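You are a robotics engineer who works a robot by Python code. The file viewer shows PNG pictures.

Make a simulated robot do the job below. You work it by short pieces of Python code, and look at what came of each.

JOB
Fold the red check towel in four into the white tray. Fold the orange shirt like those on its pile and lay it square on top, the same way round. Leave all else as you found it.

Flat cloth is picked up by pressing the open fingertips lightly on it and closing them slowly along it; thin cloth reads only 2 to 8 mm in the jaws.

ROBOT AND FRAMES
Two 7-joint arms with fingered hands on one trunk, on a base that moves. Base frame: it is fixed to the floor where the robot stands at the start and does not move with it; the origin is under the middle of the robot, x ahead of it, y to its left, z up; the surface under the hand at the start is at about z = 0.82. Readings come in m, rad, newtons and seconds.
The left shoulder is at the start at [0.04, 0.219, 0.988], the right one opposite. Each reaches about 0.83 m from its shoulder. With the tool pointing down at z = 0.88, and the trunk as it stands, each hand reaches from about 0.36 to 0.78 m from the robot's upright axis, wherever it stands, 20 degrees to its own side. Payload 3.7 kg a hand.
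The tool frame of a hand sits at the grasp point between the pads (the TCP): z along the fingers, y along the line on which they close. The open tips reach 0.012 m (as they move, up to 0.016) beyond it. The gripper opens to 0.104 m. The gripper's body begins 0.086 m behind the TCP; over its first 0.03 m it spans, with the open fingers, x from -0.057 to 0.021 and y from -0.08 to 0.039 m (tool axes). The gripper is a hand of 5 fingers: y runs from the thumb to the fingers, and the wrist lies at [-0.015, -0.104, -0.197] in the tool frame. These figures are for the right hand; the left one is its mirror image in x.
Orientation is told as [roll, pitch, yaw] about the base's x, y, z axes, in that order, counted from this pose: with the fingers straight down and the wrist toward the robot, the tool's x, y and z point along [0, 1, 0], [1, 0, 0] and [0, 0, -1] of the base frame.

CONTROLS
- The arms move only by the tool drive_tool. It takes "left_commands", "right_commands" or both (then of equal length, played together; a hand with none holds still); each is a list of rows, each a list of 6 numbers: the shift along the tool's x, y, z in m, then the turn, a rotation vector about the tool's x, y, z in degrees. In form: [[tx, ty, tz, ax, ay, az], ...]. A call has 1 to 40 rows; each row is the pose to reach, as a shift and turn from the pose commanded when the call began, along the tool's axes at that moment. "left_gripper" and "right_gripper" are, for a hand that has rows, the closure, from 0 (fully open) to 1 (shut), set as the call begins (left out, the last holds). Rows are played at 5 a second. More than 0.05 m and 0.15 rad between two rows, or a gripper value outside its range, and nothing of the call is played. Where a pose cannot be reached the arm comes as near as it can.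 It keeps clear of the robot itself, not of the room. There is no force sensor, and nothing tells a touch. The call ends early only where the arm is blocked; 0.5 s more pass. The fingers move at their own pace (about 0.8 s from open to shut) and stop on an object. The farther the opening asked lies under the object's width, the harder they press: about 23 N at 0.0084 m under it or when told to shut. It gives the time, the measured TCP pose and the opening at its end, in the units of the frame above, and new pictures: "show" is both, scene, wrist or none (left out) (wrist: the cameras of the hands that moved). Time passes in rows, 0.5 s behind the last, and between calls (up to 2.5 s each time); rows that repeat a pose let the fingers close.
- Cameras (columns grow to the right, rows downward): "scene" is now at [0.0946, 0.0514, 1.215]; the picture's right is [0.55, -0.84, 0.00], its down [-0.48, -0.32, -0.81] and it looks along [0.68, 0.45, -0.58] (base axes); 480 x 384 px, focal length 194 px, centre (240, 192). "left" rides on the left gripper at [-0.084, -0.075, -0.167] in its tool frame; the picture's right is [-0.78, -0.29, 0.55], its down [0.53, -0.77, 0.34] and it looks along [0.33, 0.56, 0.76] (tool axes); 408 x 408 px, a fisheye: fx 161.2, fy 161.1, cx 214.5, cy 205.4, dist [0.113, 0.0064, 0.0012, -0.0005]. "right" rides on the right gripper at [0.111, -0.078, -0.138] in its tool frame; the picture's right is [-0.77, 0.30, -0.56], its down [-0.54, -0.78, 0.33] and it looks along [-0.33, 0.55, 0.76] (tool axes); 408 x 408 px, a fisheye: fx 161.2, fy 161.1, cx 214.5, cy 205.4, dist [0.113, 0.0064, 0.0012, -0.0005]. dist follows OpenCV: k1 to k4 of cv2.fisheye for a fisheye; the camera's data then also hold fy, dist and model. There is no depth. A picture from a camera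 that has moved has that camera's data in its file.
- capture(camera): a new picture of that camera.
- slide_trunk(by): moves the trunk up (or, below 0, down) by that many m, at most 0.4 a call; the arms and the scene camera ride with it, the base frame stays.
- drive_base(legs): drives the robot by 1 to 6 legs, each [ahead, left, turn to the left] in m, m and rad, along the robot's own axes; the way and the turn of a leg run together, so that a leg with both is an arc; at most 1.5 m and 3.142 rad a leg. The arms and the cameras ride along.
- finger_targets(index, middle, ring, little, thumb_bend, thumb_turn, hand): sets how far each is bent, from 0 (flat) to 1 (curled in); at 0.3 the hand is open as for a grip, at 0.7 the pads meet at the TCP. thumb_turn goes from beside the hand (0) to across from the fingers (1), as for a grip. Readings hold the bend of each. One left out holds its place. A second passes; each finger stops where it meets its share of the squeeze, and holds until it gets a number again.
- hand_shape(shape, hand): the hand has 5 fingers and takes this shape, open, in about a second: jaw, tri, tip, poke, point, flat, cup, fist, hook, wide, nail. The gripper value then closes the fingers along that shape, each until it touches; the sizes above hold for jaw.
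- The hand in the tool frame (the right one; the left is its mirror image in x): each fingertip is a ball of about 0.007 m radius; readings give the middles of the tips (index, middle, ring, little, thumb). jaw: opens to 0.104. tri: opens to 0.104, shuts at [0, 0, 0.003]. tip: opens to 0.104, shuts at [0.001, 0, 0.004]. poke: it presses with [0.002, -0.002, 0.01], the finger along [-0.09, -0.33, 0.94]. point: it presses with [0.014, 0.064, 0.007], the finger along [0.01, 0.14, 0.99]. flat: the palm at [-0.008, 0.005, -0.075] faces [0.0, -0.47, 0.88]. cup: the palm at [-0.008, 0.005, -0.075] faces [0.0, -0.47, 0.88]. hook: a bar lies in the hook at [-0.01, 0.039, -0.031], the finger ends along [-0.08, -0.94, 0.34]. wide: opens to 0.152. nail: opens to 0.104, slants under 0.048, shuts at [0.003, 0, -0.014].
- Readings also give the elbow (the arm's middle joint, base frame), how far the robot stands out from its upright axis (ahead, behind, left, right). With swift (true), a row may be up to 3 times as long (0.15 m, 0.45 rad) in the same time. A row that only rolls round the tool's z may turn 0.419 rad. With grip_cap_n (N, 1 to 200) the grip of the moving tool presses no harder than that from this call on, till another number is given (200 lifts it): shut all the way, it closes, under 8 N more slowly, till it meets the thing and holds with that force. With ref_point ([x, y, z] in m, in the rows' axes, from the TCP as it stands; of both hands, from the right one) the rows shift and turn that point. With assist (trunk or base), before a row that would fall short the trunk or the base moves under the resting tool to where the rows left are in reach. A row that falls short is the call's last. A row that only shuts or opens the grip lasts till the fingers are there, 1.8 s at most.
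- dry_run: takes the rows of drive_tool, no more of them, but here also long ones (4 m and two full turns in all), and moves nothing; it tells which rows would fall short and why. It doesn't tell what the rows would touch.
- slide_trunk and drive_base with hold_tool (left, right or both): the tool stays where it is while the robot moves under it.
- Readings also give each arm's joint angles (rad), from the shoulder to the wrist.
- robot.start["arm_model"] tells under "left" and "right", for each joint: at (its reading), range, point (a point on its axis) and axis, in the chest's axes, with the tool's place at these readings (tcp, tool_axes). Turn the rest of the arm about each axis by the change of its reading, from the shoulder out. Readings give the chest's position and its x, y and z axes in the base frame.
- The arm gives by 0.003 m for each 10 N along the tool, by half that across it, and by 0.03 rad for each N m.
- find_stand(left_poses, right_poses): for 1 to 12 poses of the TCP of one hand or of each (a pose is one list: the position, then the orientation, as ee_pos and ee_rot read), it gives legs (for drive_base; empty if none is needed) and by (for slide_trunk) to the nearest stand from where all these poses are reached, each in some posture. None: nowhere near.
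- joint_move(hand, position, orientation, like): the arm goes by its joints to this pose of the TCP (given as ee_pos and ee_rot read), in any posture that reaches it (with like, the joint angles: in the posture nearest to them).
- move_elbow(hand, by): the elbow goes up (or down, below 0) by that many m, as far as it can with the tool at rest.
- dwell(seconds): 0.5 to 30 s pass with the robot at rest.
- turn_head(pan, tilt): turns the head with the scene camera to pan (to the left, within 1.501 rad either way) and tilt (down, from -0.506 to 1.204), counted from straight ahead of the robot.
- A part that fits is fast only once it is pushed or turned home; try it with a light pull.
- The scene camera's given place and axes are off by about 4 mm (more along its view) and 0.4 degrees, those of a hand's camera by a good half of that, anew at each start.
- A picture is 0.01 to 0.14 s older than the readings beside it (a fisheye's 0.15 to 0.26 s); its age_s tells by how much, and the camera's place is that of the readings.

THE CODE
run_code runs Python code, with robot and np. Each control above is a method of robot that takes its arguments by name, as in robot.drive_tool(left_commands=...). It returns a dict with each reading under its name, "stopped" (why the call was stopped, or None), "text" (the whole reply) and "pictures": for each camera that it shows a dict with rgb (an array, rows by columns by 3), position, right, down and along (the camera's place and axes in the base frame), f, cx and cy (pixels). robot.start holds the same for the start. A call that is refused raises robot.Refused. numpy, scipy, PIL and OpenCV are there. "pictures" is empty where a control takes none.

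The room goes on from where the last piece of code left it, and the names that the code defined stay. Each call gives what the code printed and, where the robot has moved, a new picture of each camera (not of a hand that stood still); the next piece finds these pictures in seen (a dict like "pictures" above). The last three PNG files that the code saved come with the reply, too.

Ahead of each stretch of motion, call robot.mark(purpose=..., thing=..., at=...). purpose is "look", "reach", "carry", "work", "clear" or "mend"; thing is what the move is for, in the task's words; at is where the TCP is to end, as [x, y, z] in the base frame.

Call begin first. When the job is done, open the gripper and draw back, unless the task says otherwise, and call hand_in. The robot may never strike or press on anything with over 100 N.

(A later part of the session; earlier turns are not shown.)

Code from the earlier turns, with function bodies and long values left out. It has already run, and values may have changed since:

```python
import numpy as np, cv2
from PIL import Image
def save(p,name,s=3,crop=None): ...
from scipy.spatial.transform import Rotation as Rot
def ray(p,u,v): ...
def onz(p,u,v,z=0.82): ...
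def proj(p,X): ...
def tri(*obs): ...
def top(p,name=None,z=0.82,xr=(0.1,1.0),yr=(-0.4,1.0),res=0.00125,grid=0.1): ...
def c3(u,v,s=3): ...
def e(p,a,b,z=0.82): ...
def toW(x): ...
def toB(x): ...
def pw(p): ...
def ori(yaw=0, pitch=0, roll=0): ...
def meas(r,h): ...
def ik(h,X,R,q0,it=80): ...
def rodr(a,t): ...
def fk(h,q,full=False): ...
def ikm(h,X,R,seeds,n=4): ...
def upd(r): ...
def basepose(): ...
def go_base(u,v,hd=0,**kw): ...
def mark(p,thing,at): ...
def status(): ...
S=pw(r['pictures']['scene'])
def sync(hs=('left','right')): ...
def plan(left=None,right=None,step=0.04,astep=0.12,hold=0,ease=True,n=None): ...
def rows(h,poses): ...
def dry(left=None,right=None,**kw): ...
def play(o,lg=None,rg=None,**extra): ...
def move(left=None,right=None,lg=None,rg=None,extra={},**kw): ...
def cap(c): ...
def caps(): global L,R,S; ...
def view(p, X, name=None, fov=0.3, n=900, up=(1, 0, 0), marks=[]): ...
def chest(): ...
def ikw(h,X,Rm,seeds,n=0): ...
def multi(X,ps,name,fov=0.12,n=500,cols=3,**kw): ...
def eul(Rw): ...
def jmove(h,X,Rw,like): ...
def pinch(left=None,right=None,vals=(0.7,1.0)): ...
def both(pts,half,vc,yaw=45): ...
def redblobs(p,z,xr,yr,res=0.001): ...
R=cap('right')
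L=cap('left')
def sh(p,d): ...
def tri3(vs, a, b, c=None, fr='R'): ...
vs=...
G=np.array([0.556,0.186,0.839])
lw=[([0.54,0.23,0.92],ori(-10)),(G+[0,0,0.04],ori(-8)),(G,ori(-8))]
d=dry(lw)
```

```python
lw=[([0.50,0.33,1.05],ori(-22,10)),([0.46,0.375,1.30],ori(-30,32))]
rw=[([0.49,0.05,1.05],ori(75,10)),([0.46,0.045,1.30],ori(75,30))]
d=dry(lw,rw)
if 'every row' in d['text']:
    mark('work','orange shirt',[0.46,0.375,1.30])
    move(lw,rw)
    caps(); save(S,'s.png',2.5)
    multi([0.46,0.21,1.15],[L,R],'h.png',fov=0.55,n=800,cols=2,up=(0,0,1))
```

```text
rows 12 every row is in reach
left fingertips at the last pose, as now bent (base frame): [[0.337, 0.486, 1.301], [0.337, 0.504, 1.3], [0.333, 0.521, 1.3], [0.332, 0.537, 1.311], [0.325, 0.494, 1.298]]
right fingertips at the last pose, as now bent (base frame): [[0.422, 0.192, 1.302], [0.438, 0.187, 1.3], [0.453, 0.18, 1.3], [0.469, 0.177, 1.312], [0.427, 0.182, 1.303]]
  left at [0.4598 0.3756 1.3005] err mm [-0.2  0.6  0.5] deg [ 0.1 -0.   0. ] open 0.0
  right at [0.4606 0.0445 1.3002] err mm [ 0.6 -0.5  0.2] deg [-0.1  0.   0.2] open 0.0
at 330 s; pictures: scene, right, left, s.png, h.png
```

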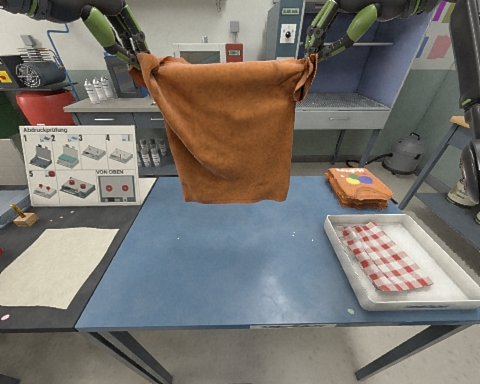

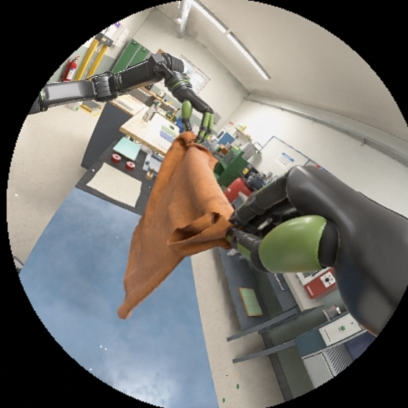

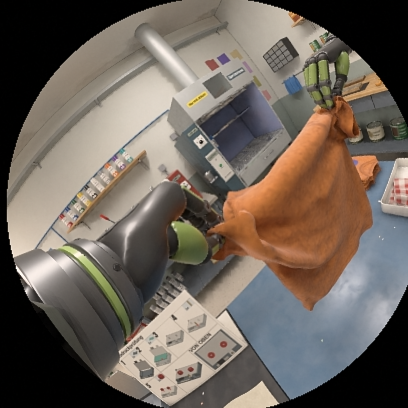

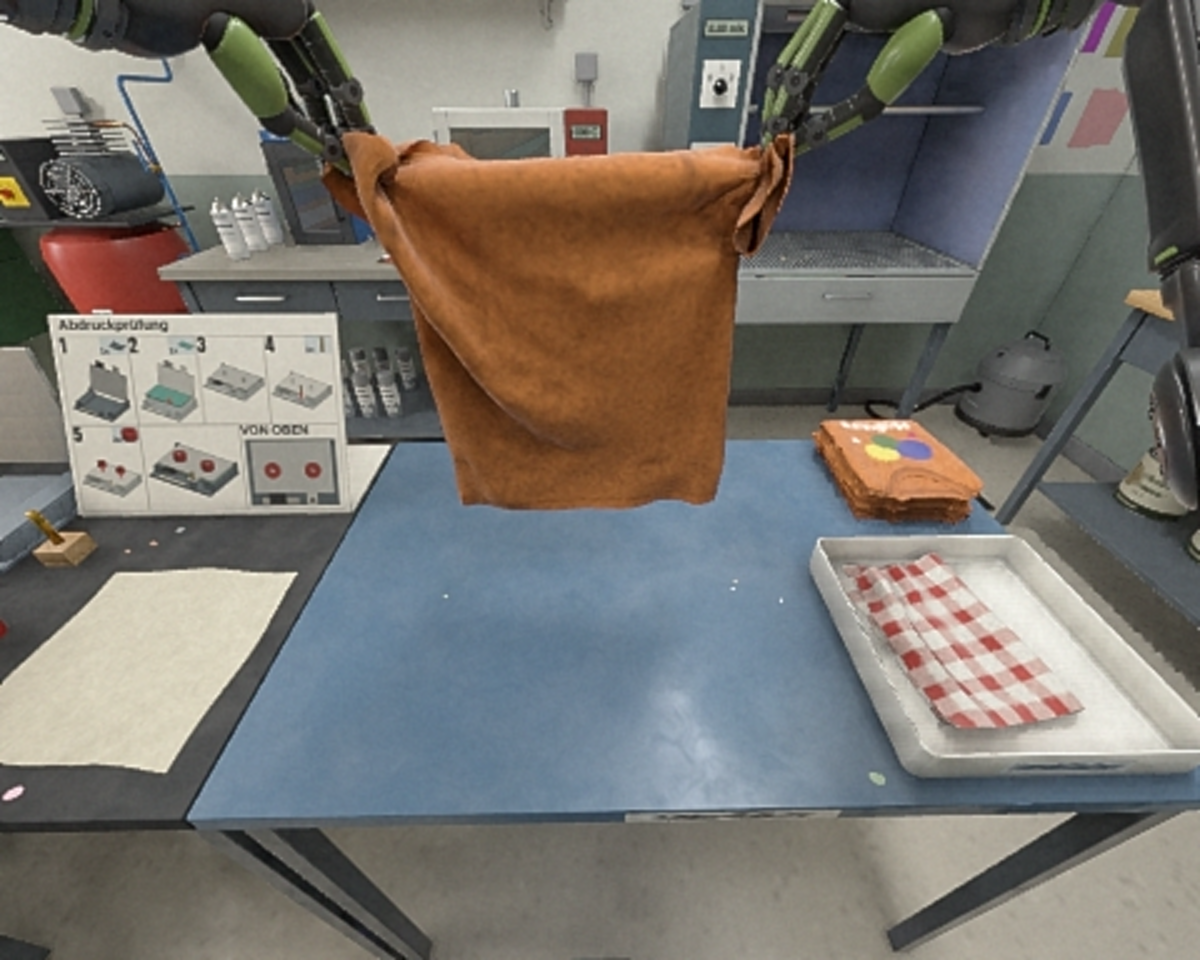

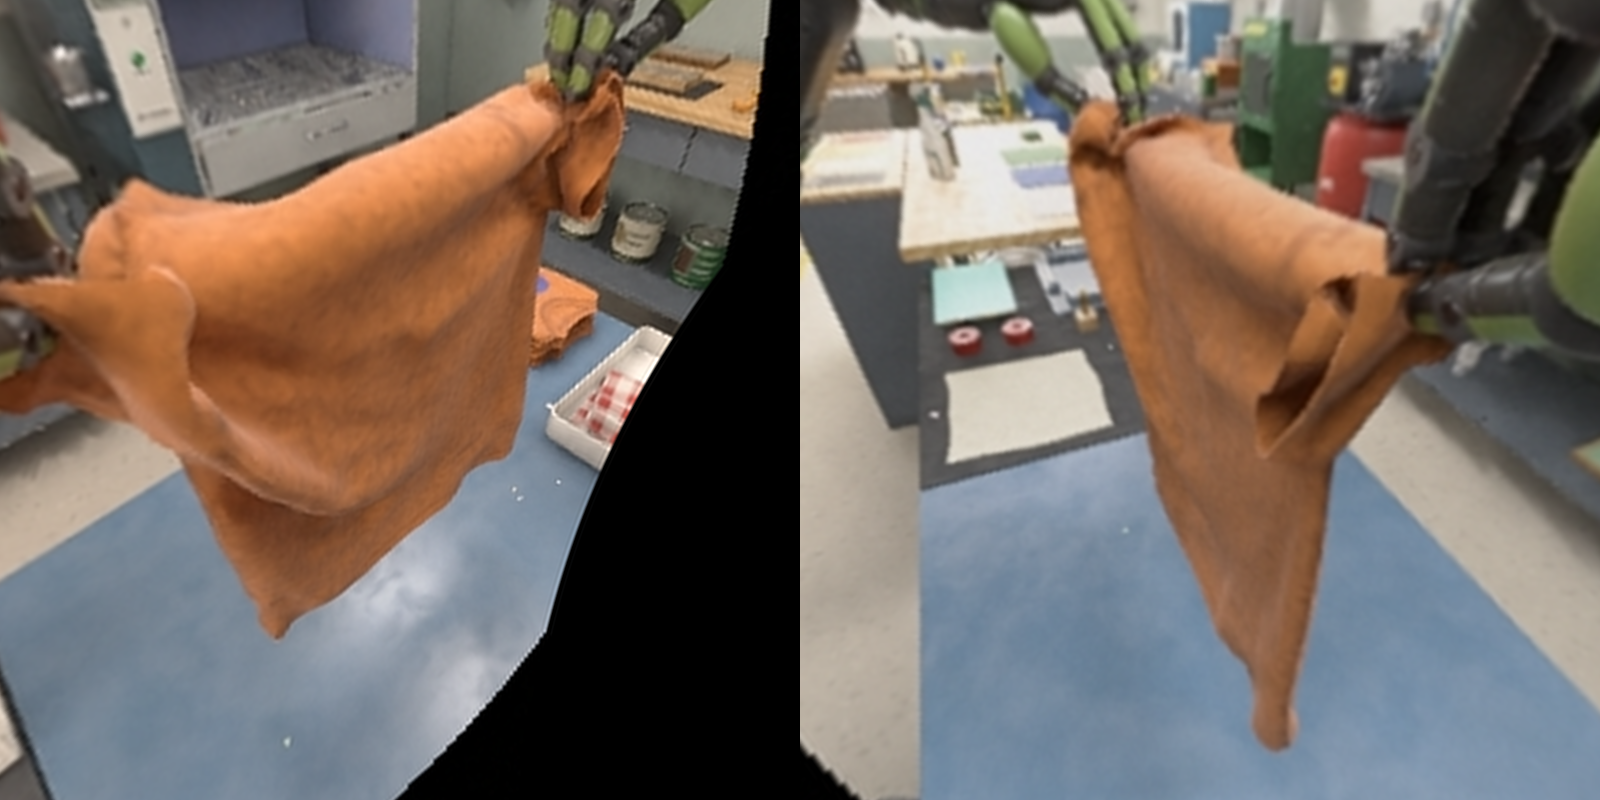

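```python
vs=multi([0.46,0.21,1.12],[L,R,S],'h.png',fov=0.55,n=900,cols=2,up=(0,0,1))
def onu(p,x,y,u):
    d=ray(p,x,y); o=np.array(p['position']); return (o+d*(u-o[0])/d[0]).round(4)
for x,y in ((462,504),(714,500),(560,510),(560,160),(735,270),(412,300)): print(onu(S,x/2.5,y/2.5,0.465))
```

```text
[0.465  0.3575 0.9477]
[0.465  0.0547 0.9534]
[0.465  0.24   0.9378]
[0.465  0.222  1.2948]
[0.465  0.0744 1.2149]
[0.465  0.3601 1.1895]
at 330 s; pictures: h.png
```

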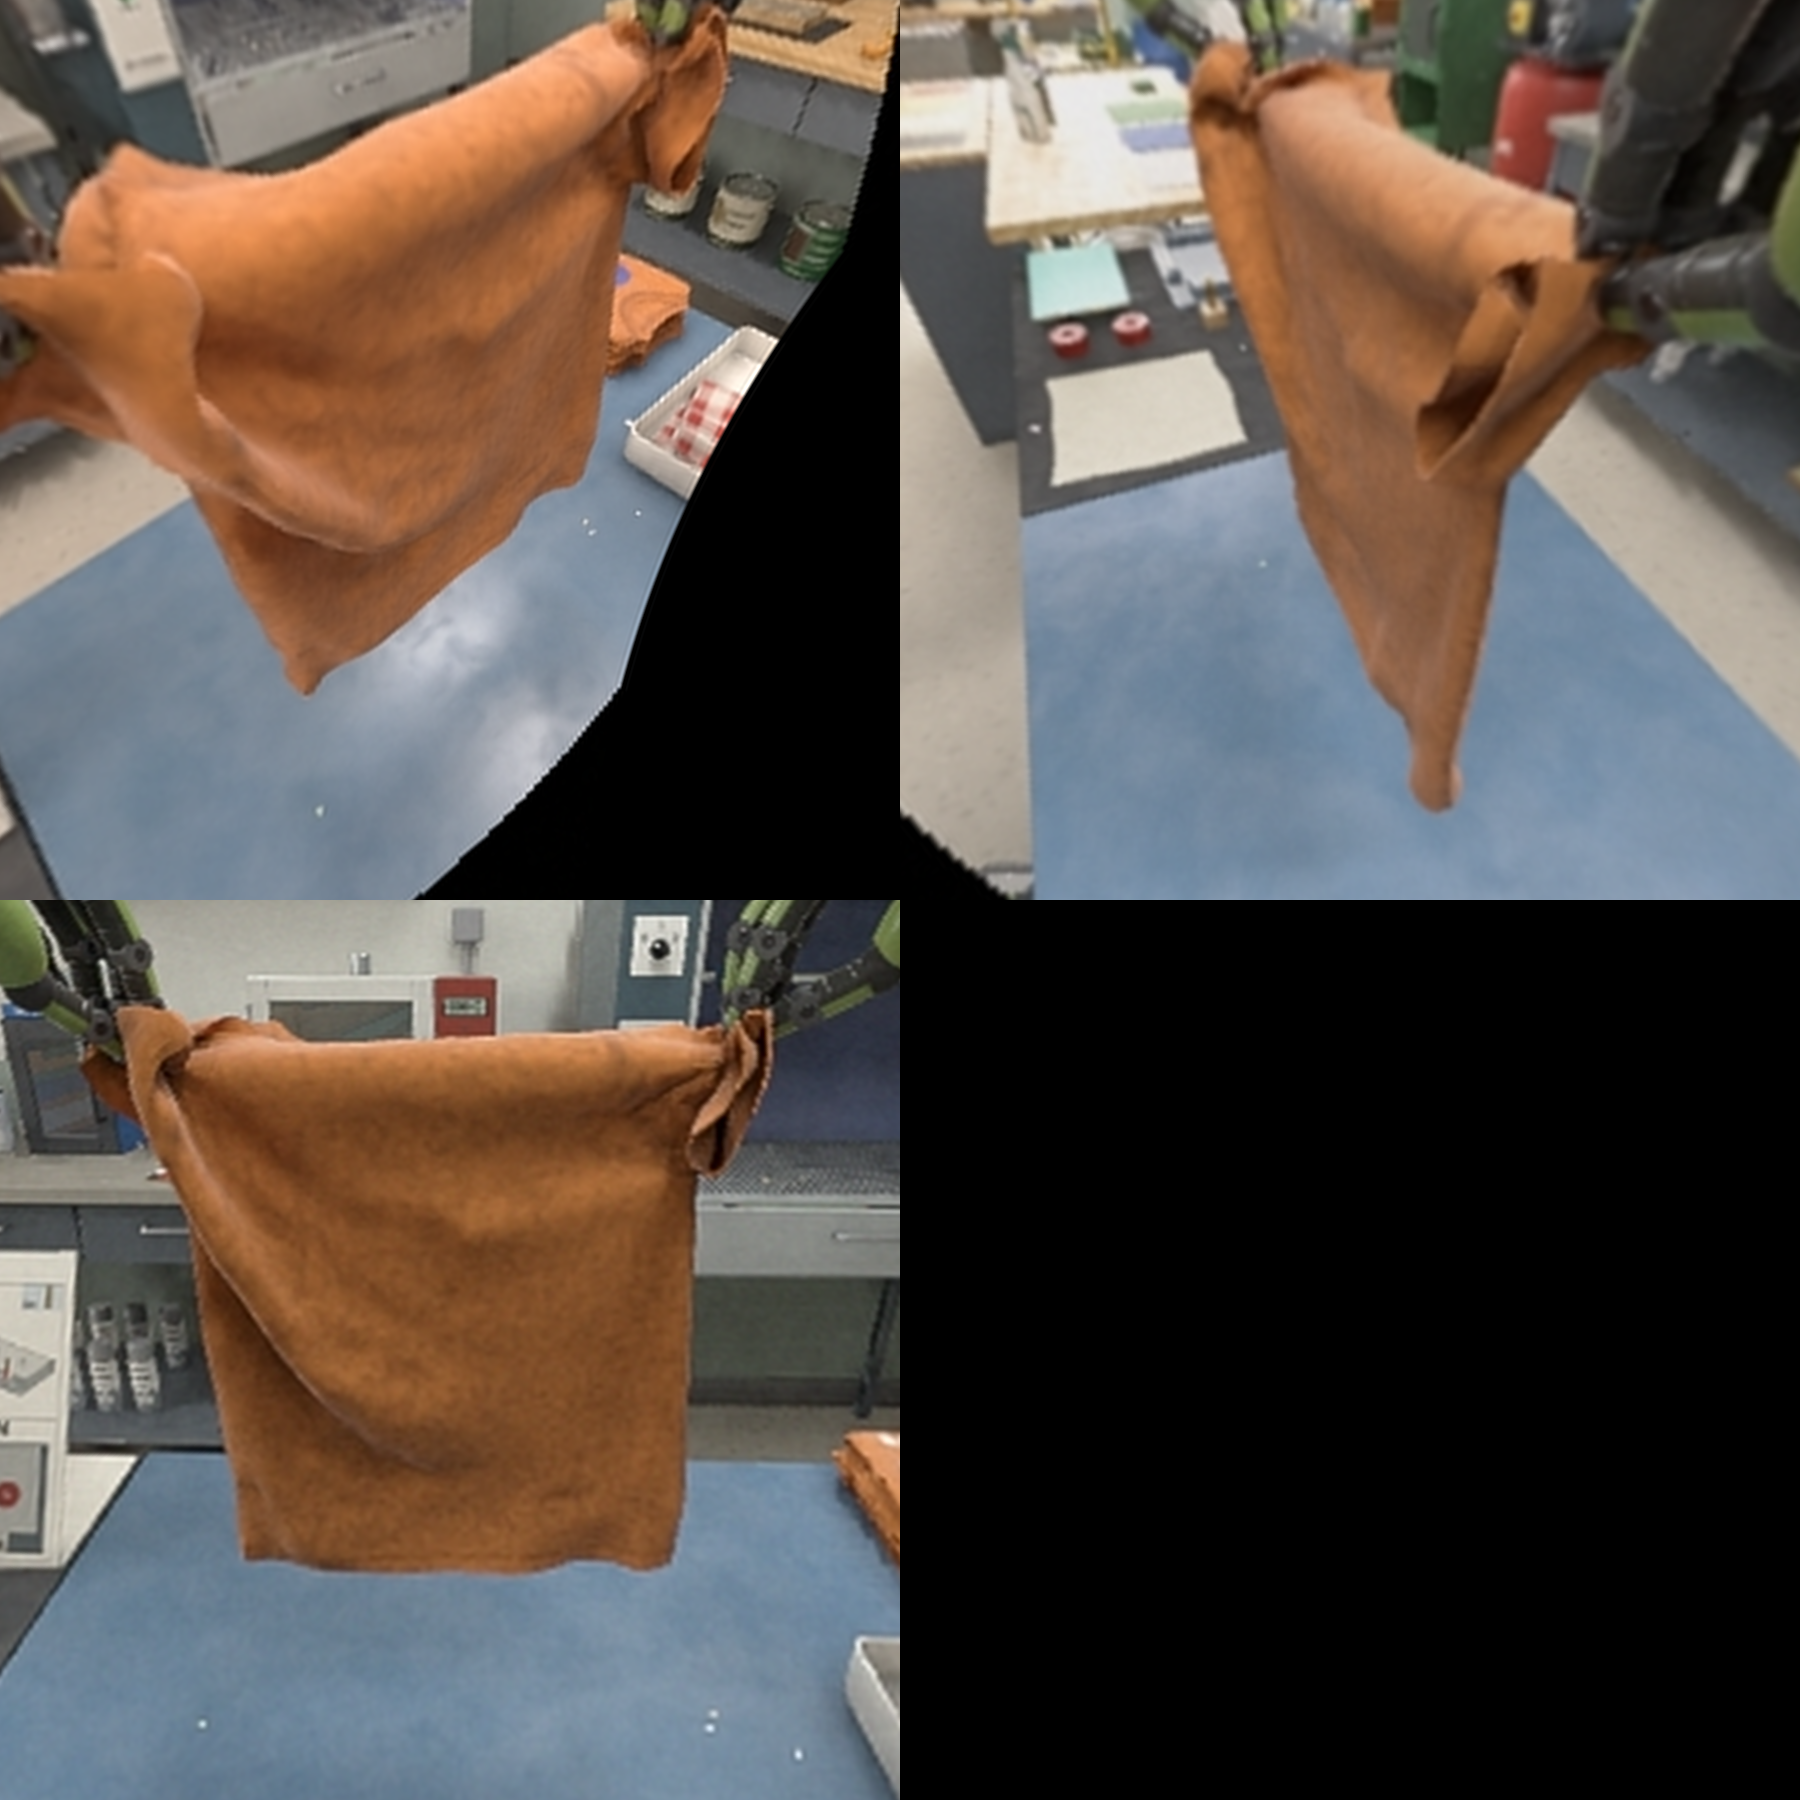

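```python
def Rv(t): return Rot.from_euler('y',-t,degrees=True).as_matrix()
vc=0.22; hf=0.188
def lay(pts,yl,yr,hf=hf,vc=vc):
    return [([u,vc+hf,z],Rv(t)@ori(yl)) for u,z,t in pts],[([u,vc-hf,z],Rv(t)@ori(yr)) for u,z,t in pts]
for yl,yr,t0,u0 in ((-25,70,60,0.22),(-25,70,40,0.22),(-40,70,60,0.24),(-25,70,80,0.28)):
    lw,rw=lay([(0.36,1.26,t0),(u0,1.19,t0),(u0+0.10,1.09,t0*0.85),(0.48,0.93,30),(0.57,0.85,15)],yl,yr)
    print(yl,yr,t0,u0); d=robot.dry_run(**{h+'_commands':rows(h,v[:40]) for h,v in plan(lw,rw,step=0.045).items()}); print(d['text'].split('left fingertips')[0][:600])
```

```text
-25 70 60 0.22
left hand would fall short: row 13, 14, 15, 16, 17, 18, 19, 20, 21, 22 (row 13: joint 4 at its end (1 is at the shoulder); short by 0.046 m and 0.0 rad; another posture of the arm reaches the last pose; with assist the robot looks for a place from which the rows are in reach)
right hand would fall short: row 14, 15, 16, 17, 18, 19 (row 14: joint 4 at its end (1 is at the shoulder); short by 0.013 m and 0.0 rad; another posture of the arm reaches the last pose; with assist the robot looks for a place from which the rows are in reach)

-25 70 40 0.22
left hand would fall short: row 12, 13, 14, 15, 16, 17, 18, 19, 20 (row 12: joint 4 at its end (1 is at the shoulder); short by 0.029 m and 0.0 rad; another posture of the arm reaches the last pose; with assist the robot looks for a place from which the rows are in reach)

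-40 70 60 0.24
left hand would fall short: row 13, 14, 15, 16, 17, 18, 19 (row 13: joint 4 at its end (1 is at the shoulder); short by 0.046 m and 0.0 rad; another posture of the arm reaches the last pose; with assist the robot looks for a place from which the rows are in reach)
right hand would fall short: row 14, 15, 16, 17 (row 14: joint 4 at its end (1 is at the shoulder); short by 0.03 m and 0.0 rad; another posture of the arm reaches the last pose; with assist the robot looks for a place from which the rows are in reach)

-25 70 80 0.28
left hand would fall short: row 14, 15, 16, 17, 18, 19, 20 (row 14: joint 4 at its end (1 is at the shoulder); short by 0.044 m and 0.017 rad; another posture of the arm reaches the last pose; with assist the robot looks for a place from which the rows are in reach)
right hand would fall short: row 15, 16, 17, 18 (row 15: joint 4 at its end (1 is at the shoulder); short by 0.048 m and 0.0 rad; another posture of the arm reaches the last pose; with assist the robot looks for a place from which the rows are in reach)
at 332 s; pictures: scene
```

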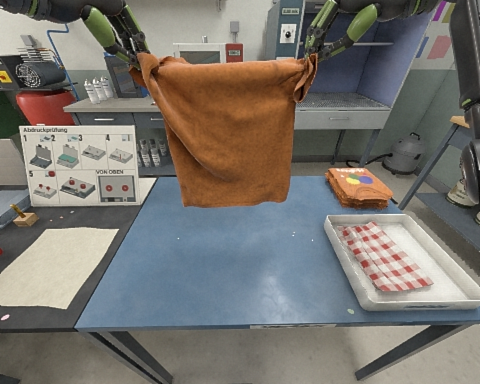

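```python
def lay2(pts,hf=hf,vc=vc):
    return [([u,vc+hf,z],Rv(t)@ori(yl)) for u,z,t,yl,tr,yr in pts],[([u,vc-hf,z],Rv(tr)@ori(yr)) for u,z,t,yl,tr,yr in pts]
def dr(lw,rw,step=0.045,**kw):
    o=plan(lw,rw,step=step,**kw)
    d=robot.dry_run(**{h+'_commands':rows(h,v[:40]) for h,v in o.items()}); t=d['text'].split('left fingertips')[0].split('right fingertips')[0][:700]; print(len(list(o.values())[0]),t); return 'every row' in t
for t0,u0,z0 in ((20,0.22,1.19),(10,0.21,1.19),(20,0.24,1.19)):
    lw,rw=lay2([(0.36,1.26,35,-25,20,70),(u0,z0,t0,-25,t0,70),(u0+0.11,1.08,30,-20,25,70),(0.47,0.93,42,-15,25,70),(0.565,0.86,40,-15,22,65)])
    dr(lw,rw)
```

```text
24 left hand would fall short: row 13, 14 (row 13: joint 4 at its end (1 is at the shoulder); short by 0.011 m and 0.017 rad; another posture of the arm reaches the last pose; with assist the robot looks for a place from which the rows are in reach)

24 left hand would fall short: row 14, 15, 16 (row 14: joint 4 at its end (1 is at the shoulder); short by 0.033 m and 0.07 rad; another posture of the arm reaches the last pose; with assist the robot looks for a place from which the rows are in reach)

22 every row is in reach
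at 332 s; pictures: scene
```

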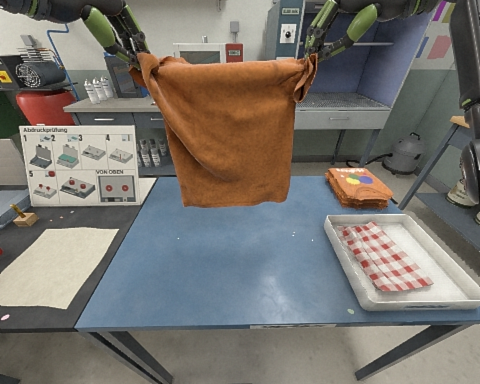

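```python
mark('work','orange shirt',[0.60,0.41,0.85])
lw,rw=lay2([(0.36,1.27,30,-25,20,70),(0.26,1.225,22,-25,20,70)],hf=0.186)
move(lw,rw,step=0.03)
caps(); save(S,'s.png',2.5)
multi([0.27,0.22,1.12],[L,R],'h.png',fov=0.5,n=800,cols=2,up=(0,0,1));
```

```text
left at [0.2586 0.404  1.2259] err mm [-1.4 -2.   0.9] deg [-0.3 -0.4 -0.2] open 0.0
  right at [0.2598 0.0349 1.2245] err mm [-0.2  0.9 -0.5] deg [ 0.5 -0.2  0.2] open 0.0
at 334 s; pictures: scene, right, left, s.png, h.png
```

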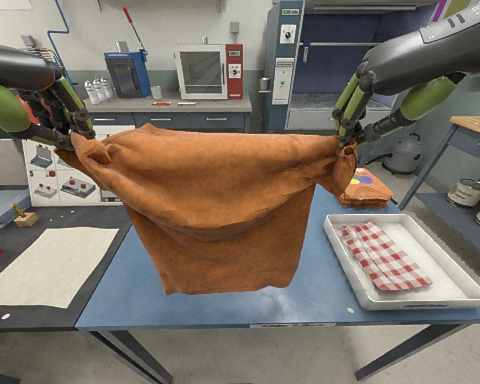

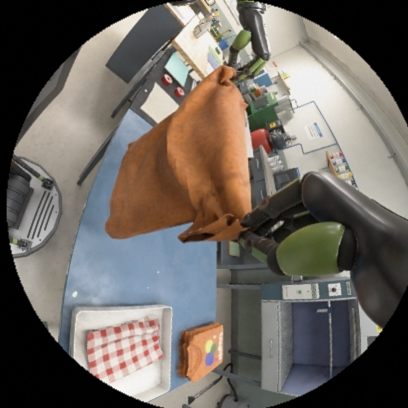

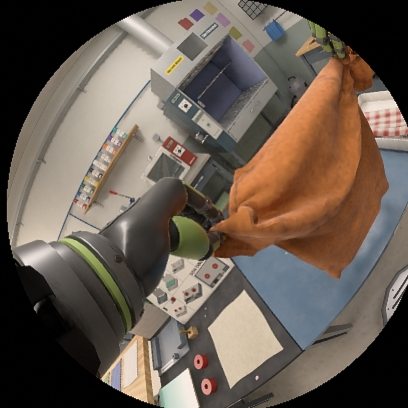

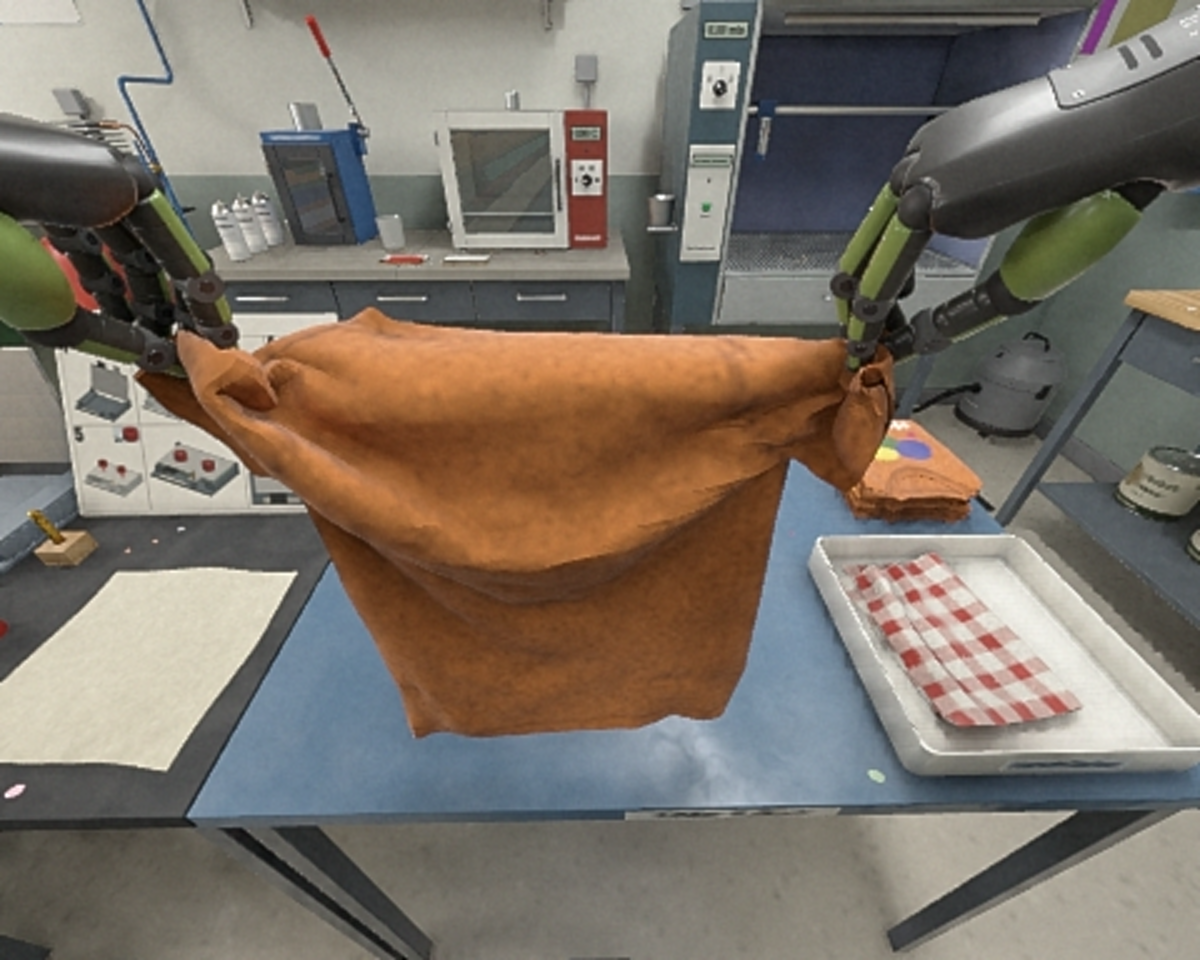

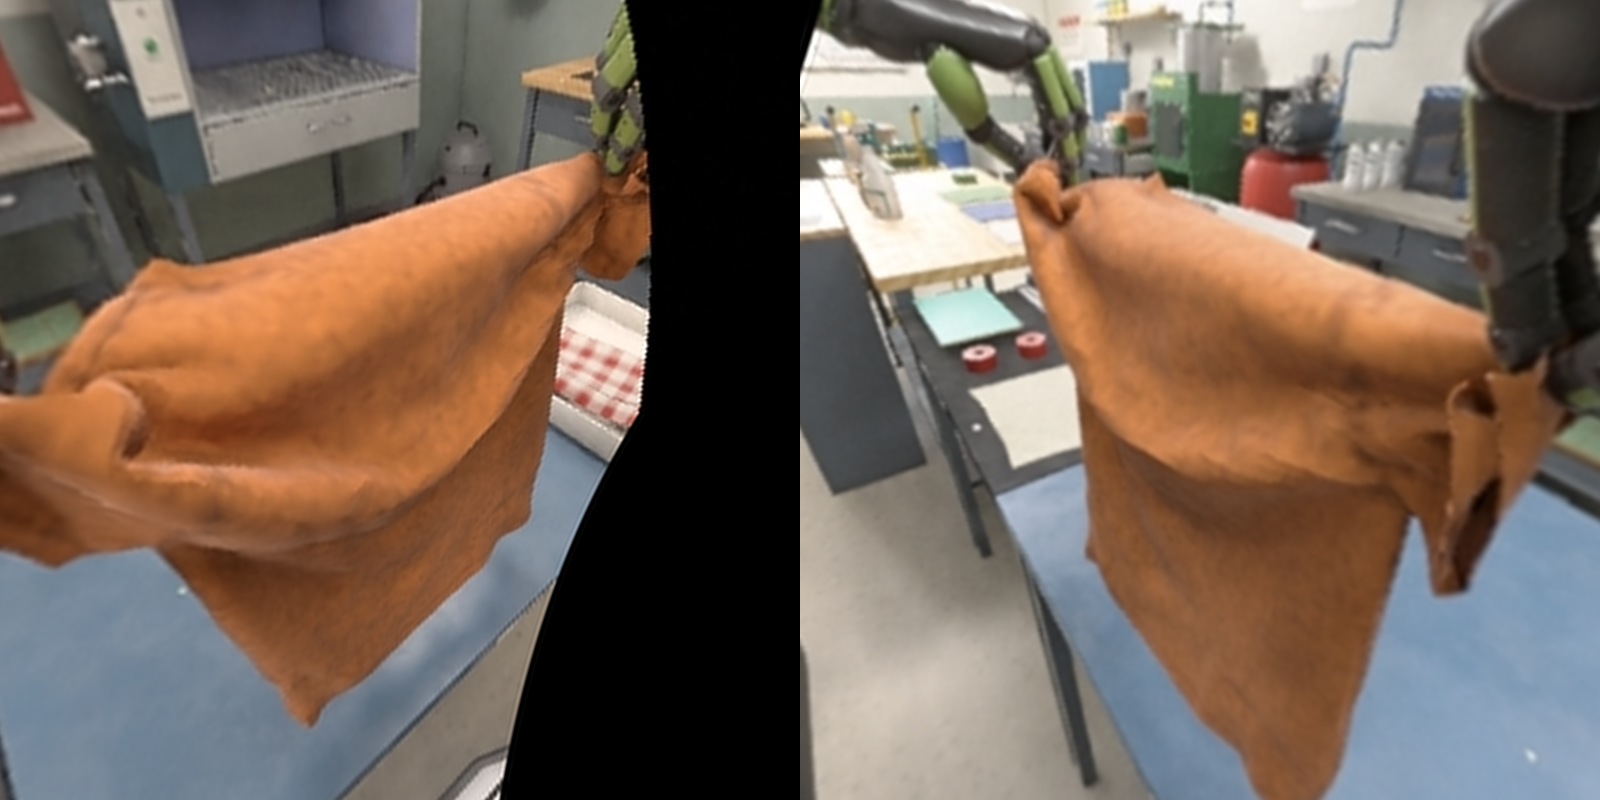

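```python
pts=[(0.245,1.18,20,-25,20,70),(0.34,1.085,30,-20,25,70),(0.46,0.975,40,-15,25,68),(0.555,0.915,42,-15,25,65)]
lw,rw=lay2(pts+[(0.60,0.855,40,-15,24,60)],hf=0.176); dr(lw,rw)
lw,rw=lay2(pts,hf=0.176)
if dr(lw,rw):
    move(lw,rw,step=0.025)
    caps(); save(S,'s.png',2.5)
    multi([0.52,0.22,0.87],[L,R],'h.png',fov=0.45,n=800,cols=2,up=(0,0,1))
```

```text
14 every row is in reach

13 every row is in reach

  left at [0.5539 0.3945 0.9163] err mm [-1.1 -1.5  1.3] deg [-0.  -0.  -0.3] open 0.0
  right at [0.5548 0.0444 0.9152] err mm [-0.2  0.4  0.2] deg [0.1 0.1 0.4] open 0.0
at 341 s; pictures: scene, right, left, s.png, h.png
```

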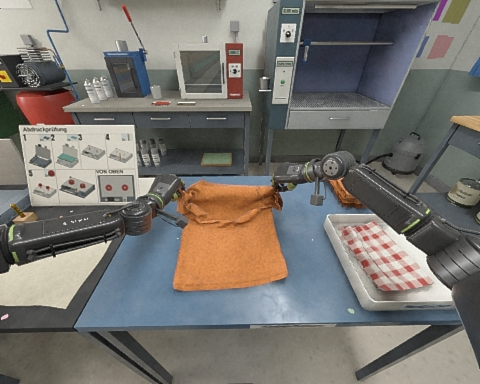

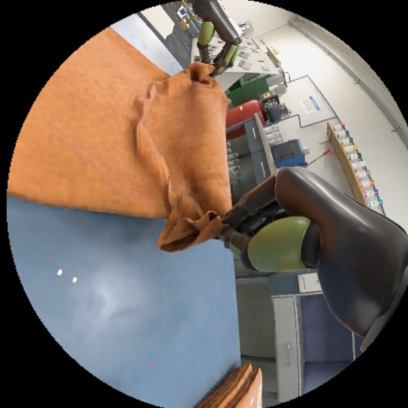

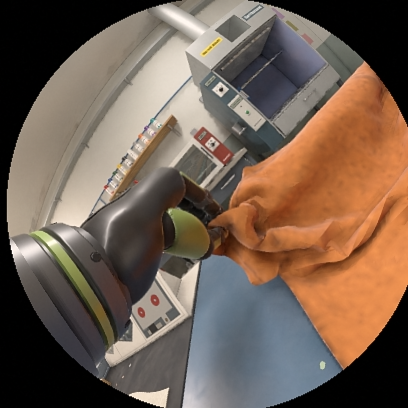

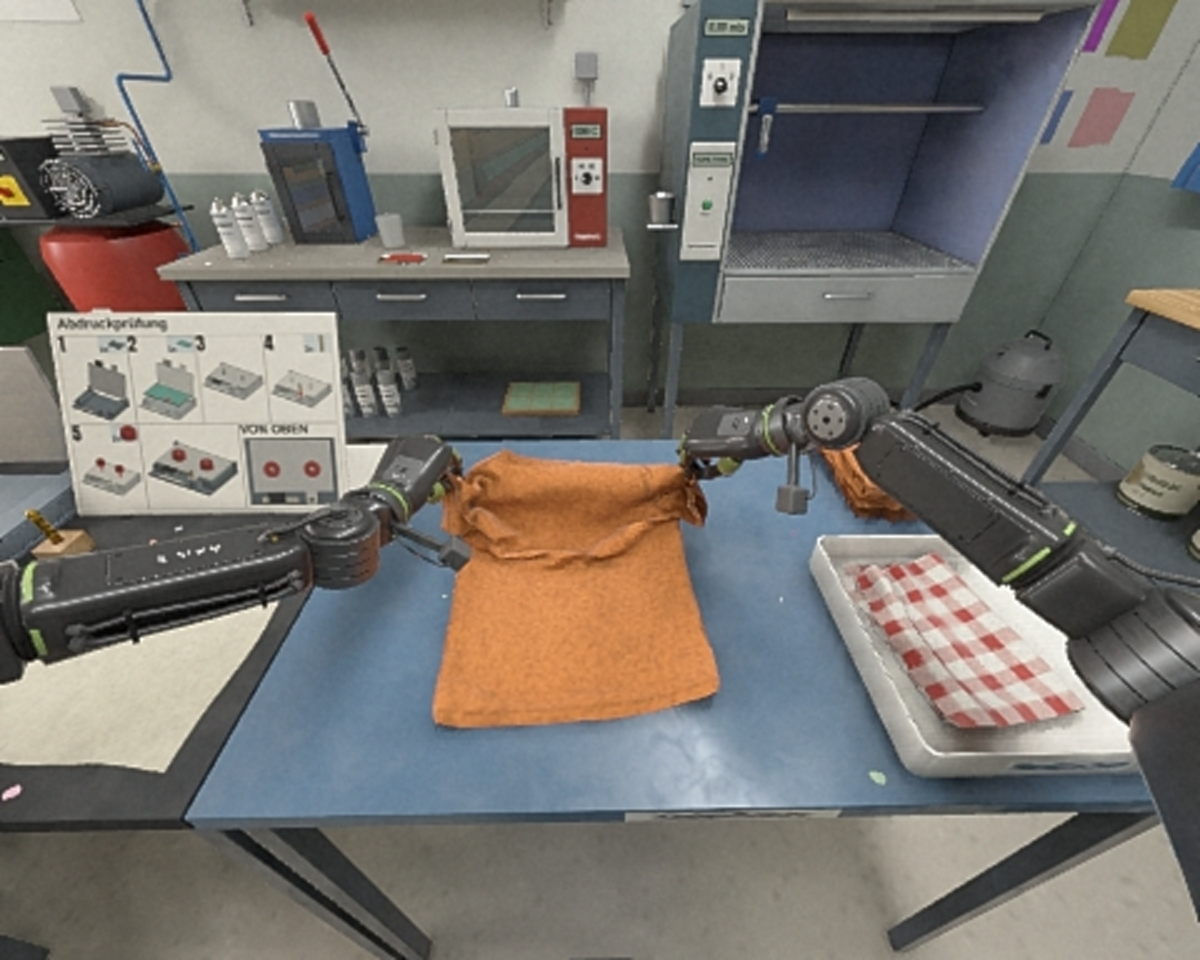

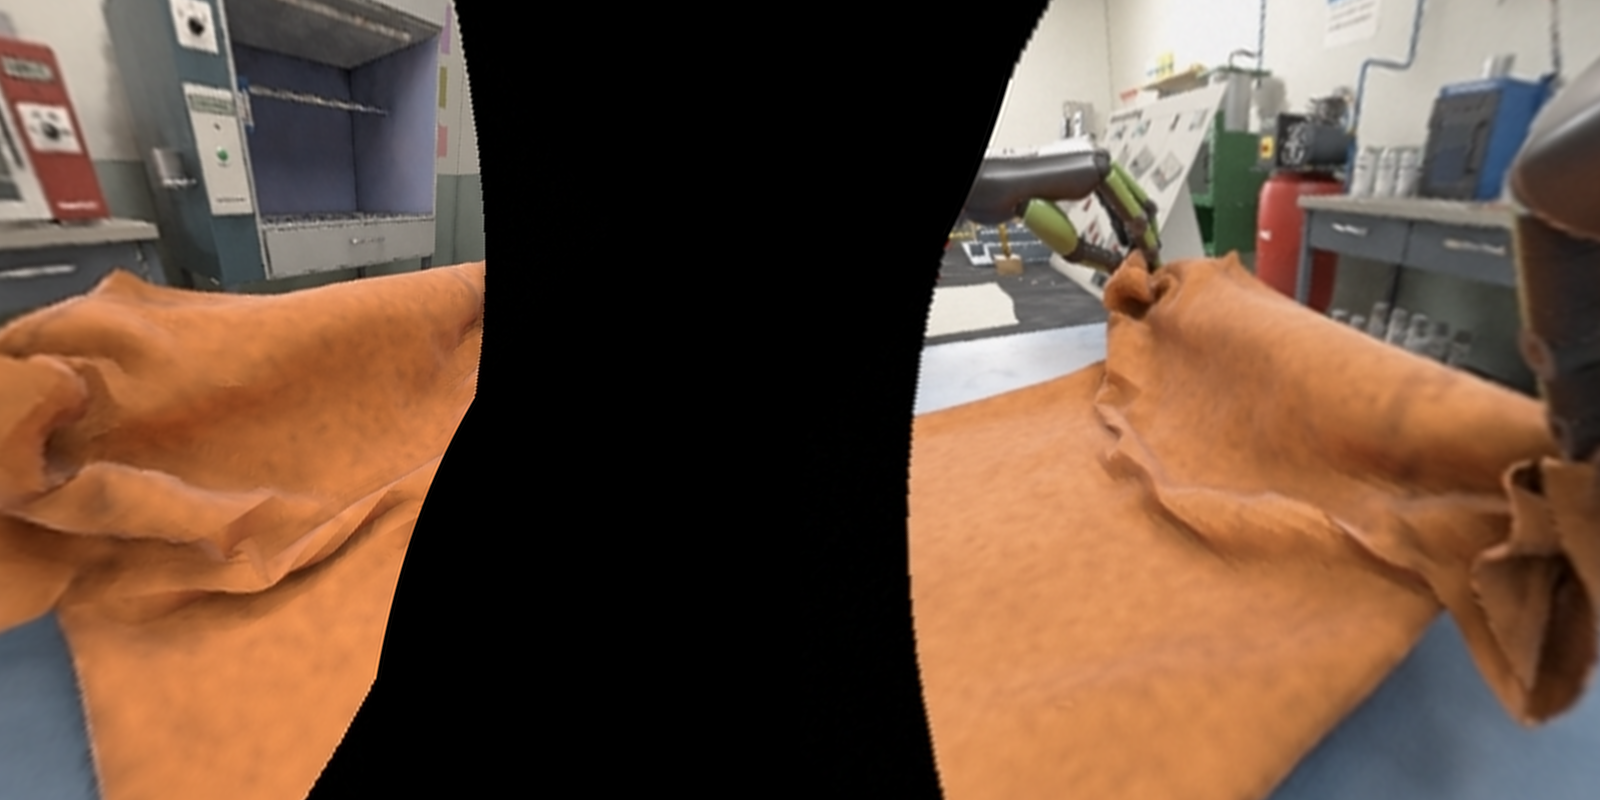

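```python
lw,rw=lay2([(0.575,0.875,36,-15,20,62),(0.58,0.848,25,-15,12,60)],hf=0.176)
if dr(lw,rw):
    move(lw,rw,step=0.02)
    mark('clear','orange shirt',[0.56,0.42,0.97])
    move([None],[None],lg=0.45,rg=0.45,n=1)
    lw=[([0.578,0.40,0.89],Rv(18)@ori(-20)),([0.56,0.41,0.99],ori(-40,5))]
    rw=[([0.578,0.04,0.89],Rv(8)@ori(58)),([0.56,0.03,0.99],ori(45,5))]
    move(lw,rw)
    caps(); save(S,'s.png',2.5)
    ims=[top(p,z=0.825,xr=(0.2,0.76),yr=(-0.06,0.5),res=0.0007,grid=0.05) for p in (L,R)]
    Image.fromarray(np.hstack(ims)).save('t.png')
```

```text
5 every row is in reach

  left at [0.579  0.3944 0.8492] err mm [-1.  -1.6  1.2] deg [-0.1 -0.1 -0.1] open 0.0
  right at [0.5802 0.0435 0.8483] err mm [ 0.2 -0.5  0.3] deg [0.2 0.2 0.3] open 0.0
  left at [0.5798 0.3957 0.8494] err mm [-0.2 -0.3  1.4] deg [-0.   0.  -0.1] open 0.0564
  right at [0.5807 0.0425 0.8484] err mm [ 0.7 -1.5  0.4] deg [0.  0.1 0.1] open 0.0562
  left at [0.5598 0.4099 0.9898] err mm [-0.2 -0.1 -0.2] deg [-0.2  0.1  0.3] open 0.0576
  right at [0.5601 0.0288 0.9898] err mm [ 0.1 -1.2 -0.2] deg [-0.1 -0.1  0.3] open 0.0562
at 347 s; pictures: scene, right, left, s.png, t.png
```

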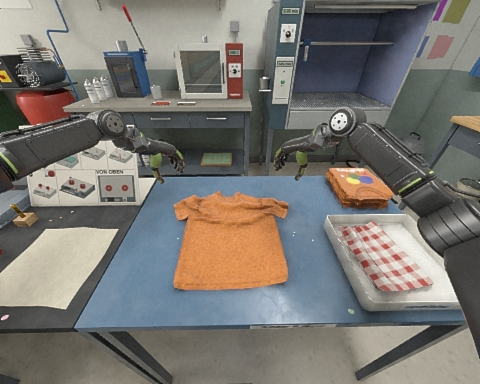

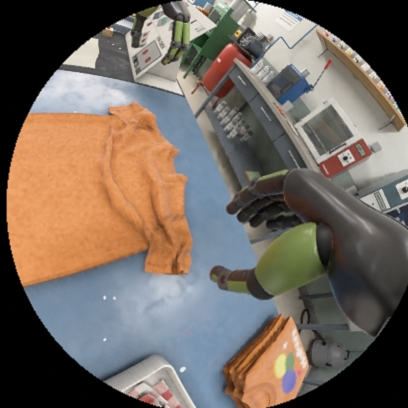

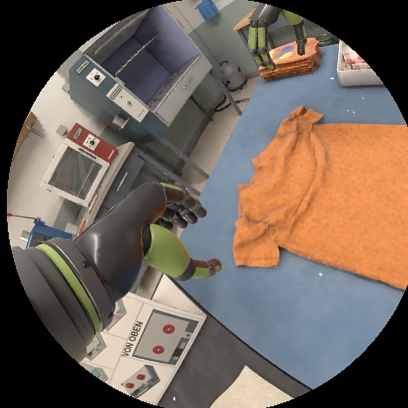

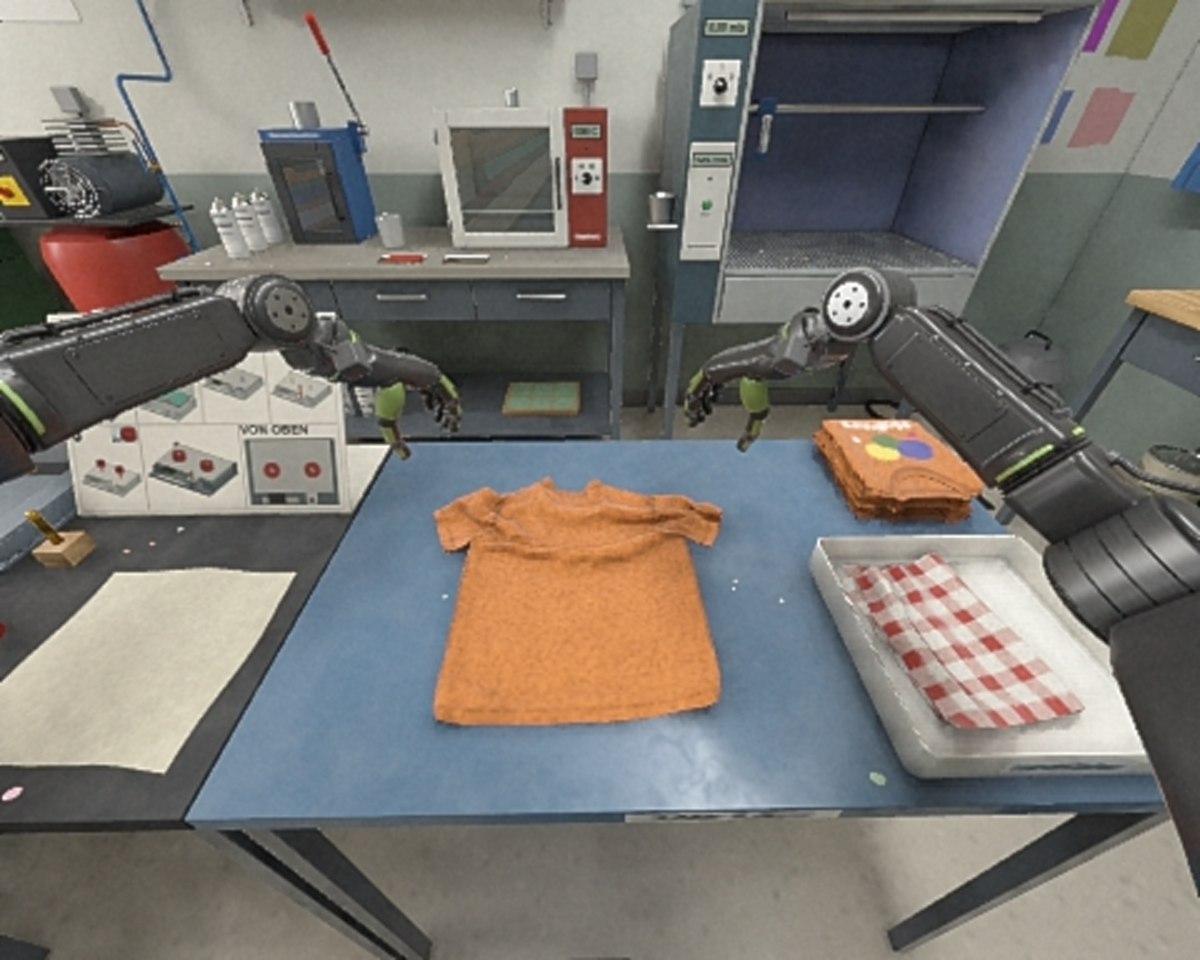

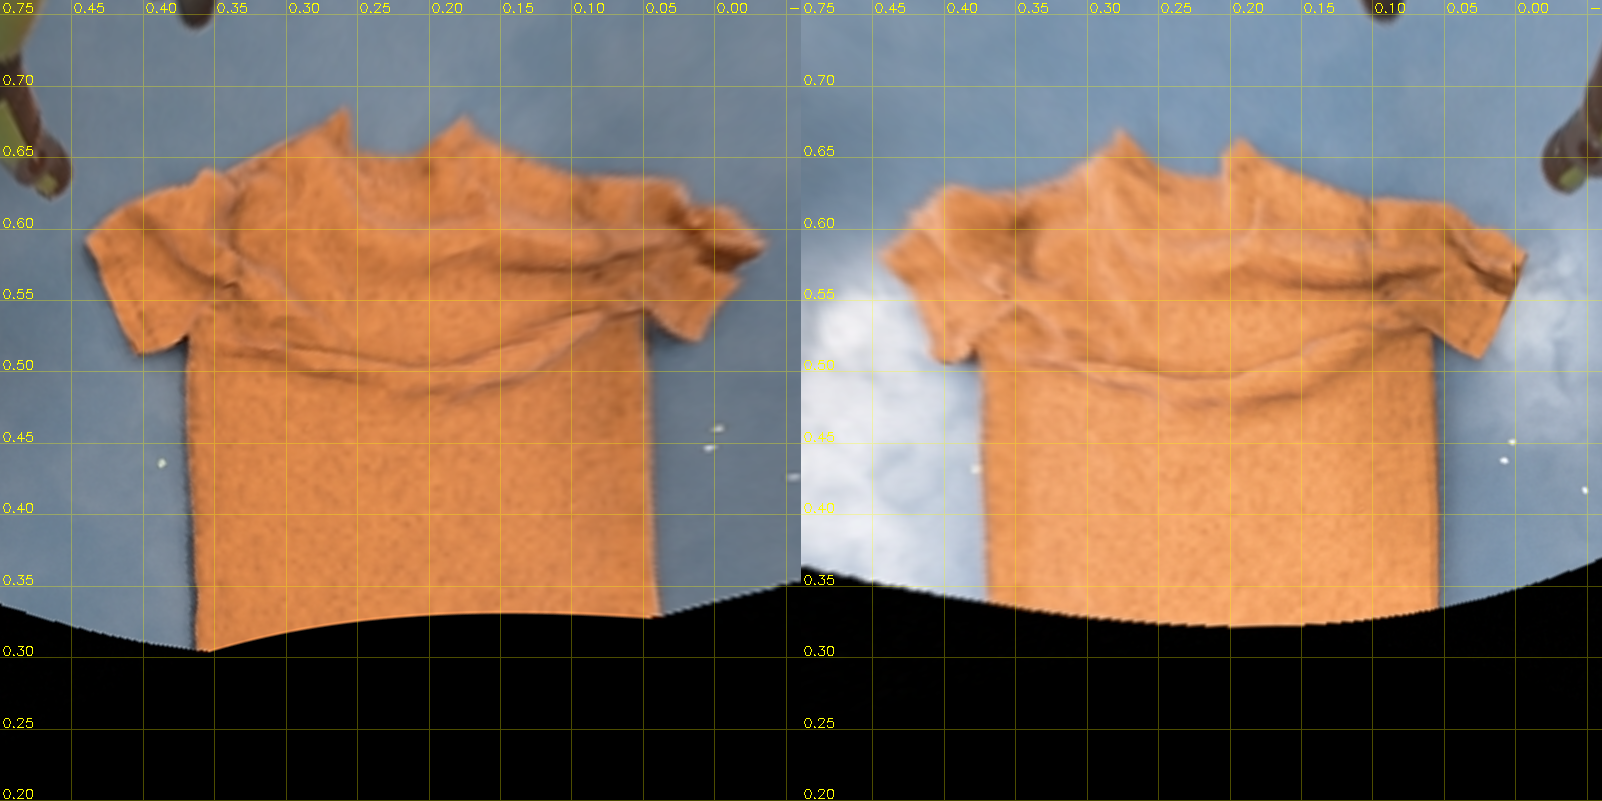

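```python
top(S,'t.png',z=0.825,xr=(0.2,0.76),yr=(-0.06,0.5),res=0.0006,grid=0.05)
vs=multi([0.57,0.21,0.83],[L,R],'h.png',fov=0.46,n=900,cols=2,up=(0,0,1))
```

```text
at 347 s; pictures: t.png, h.png
```

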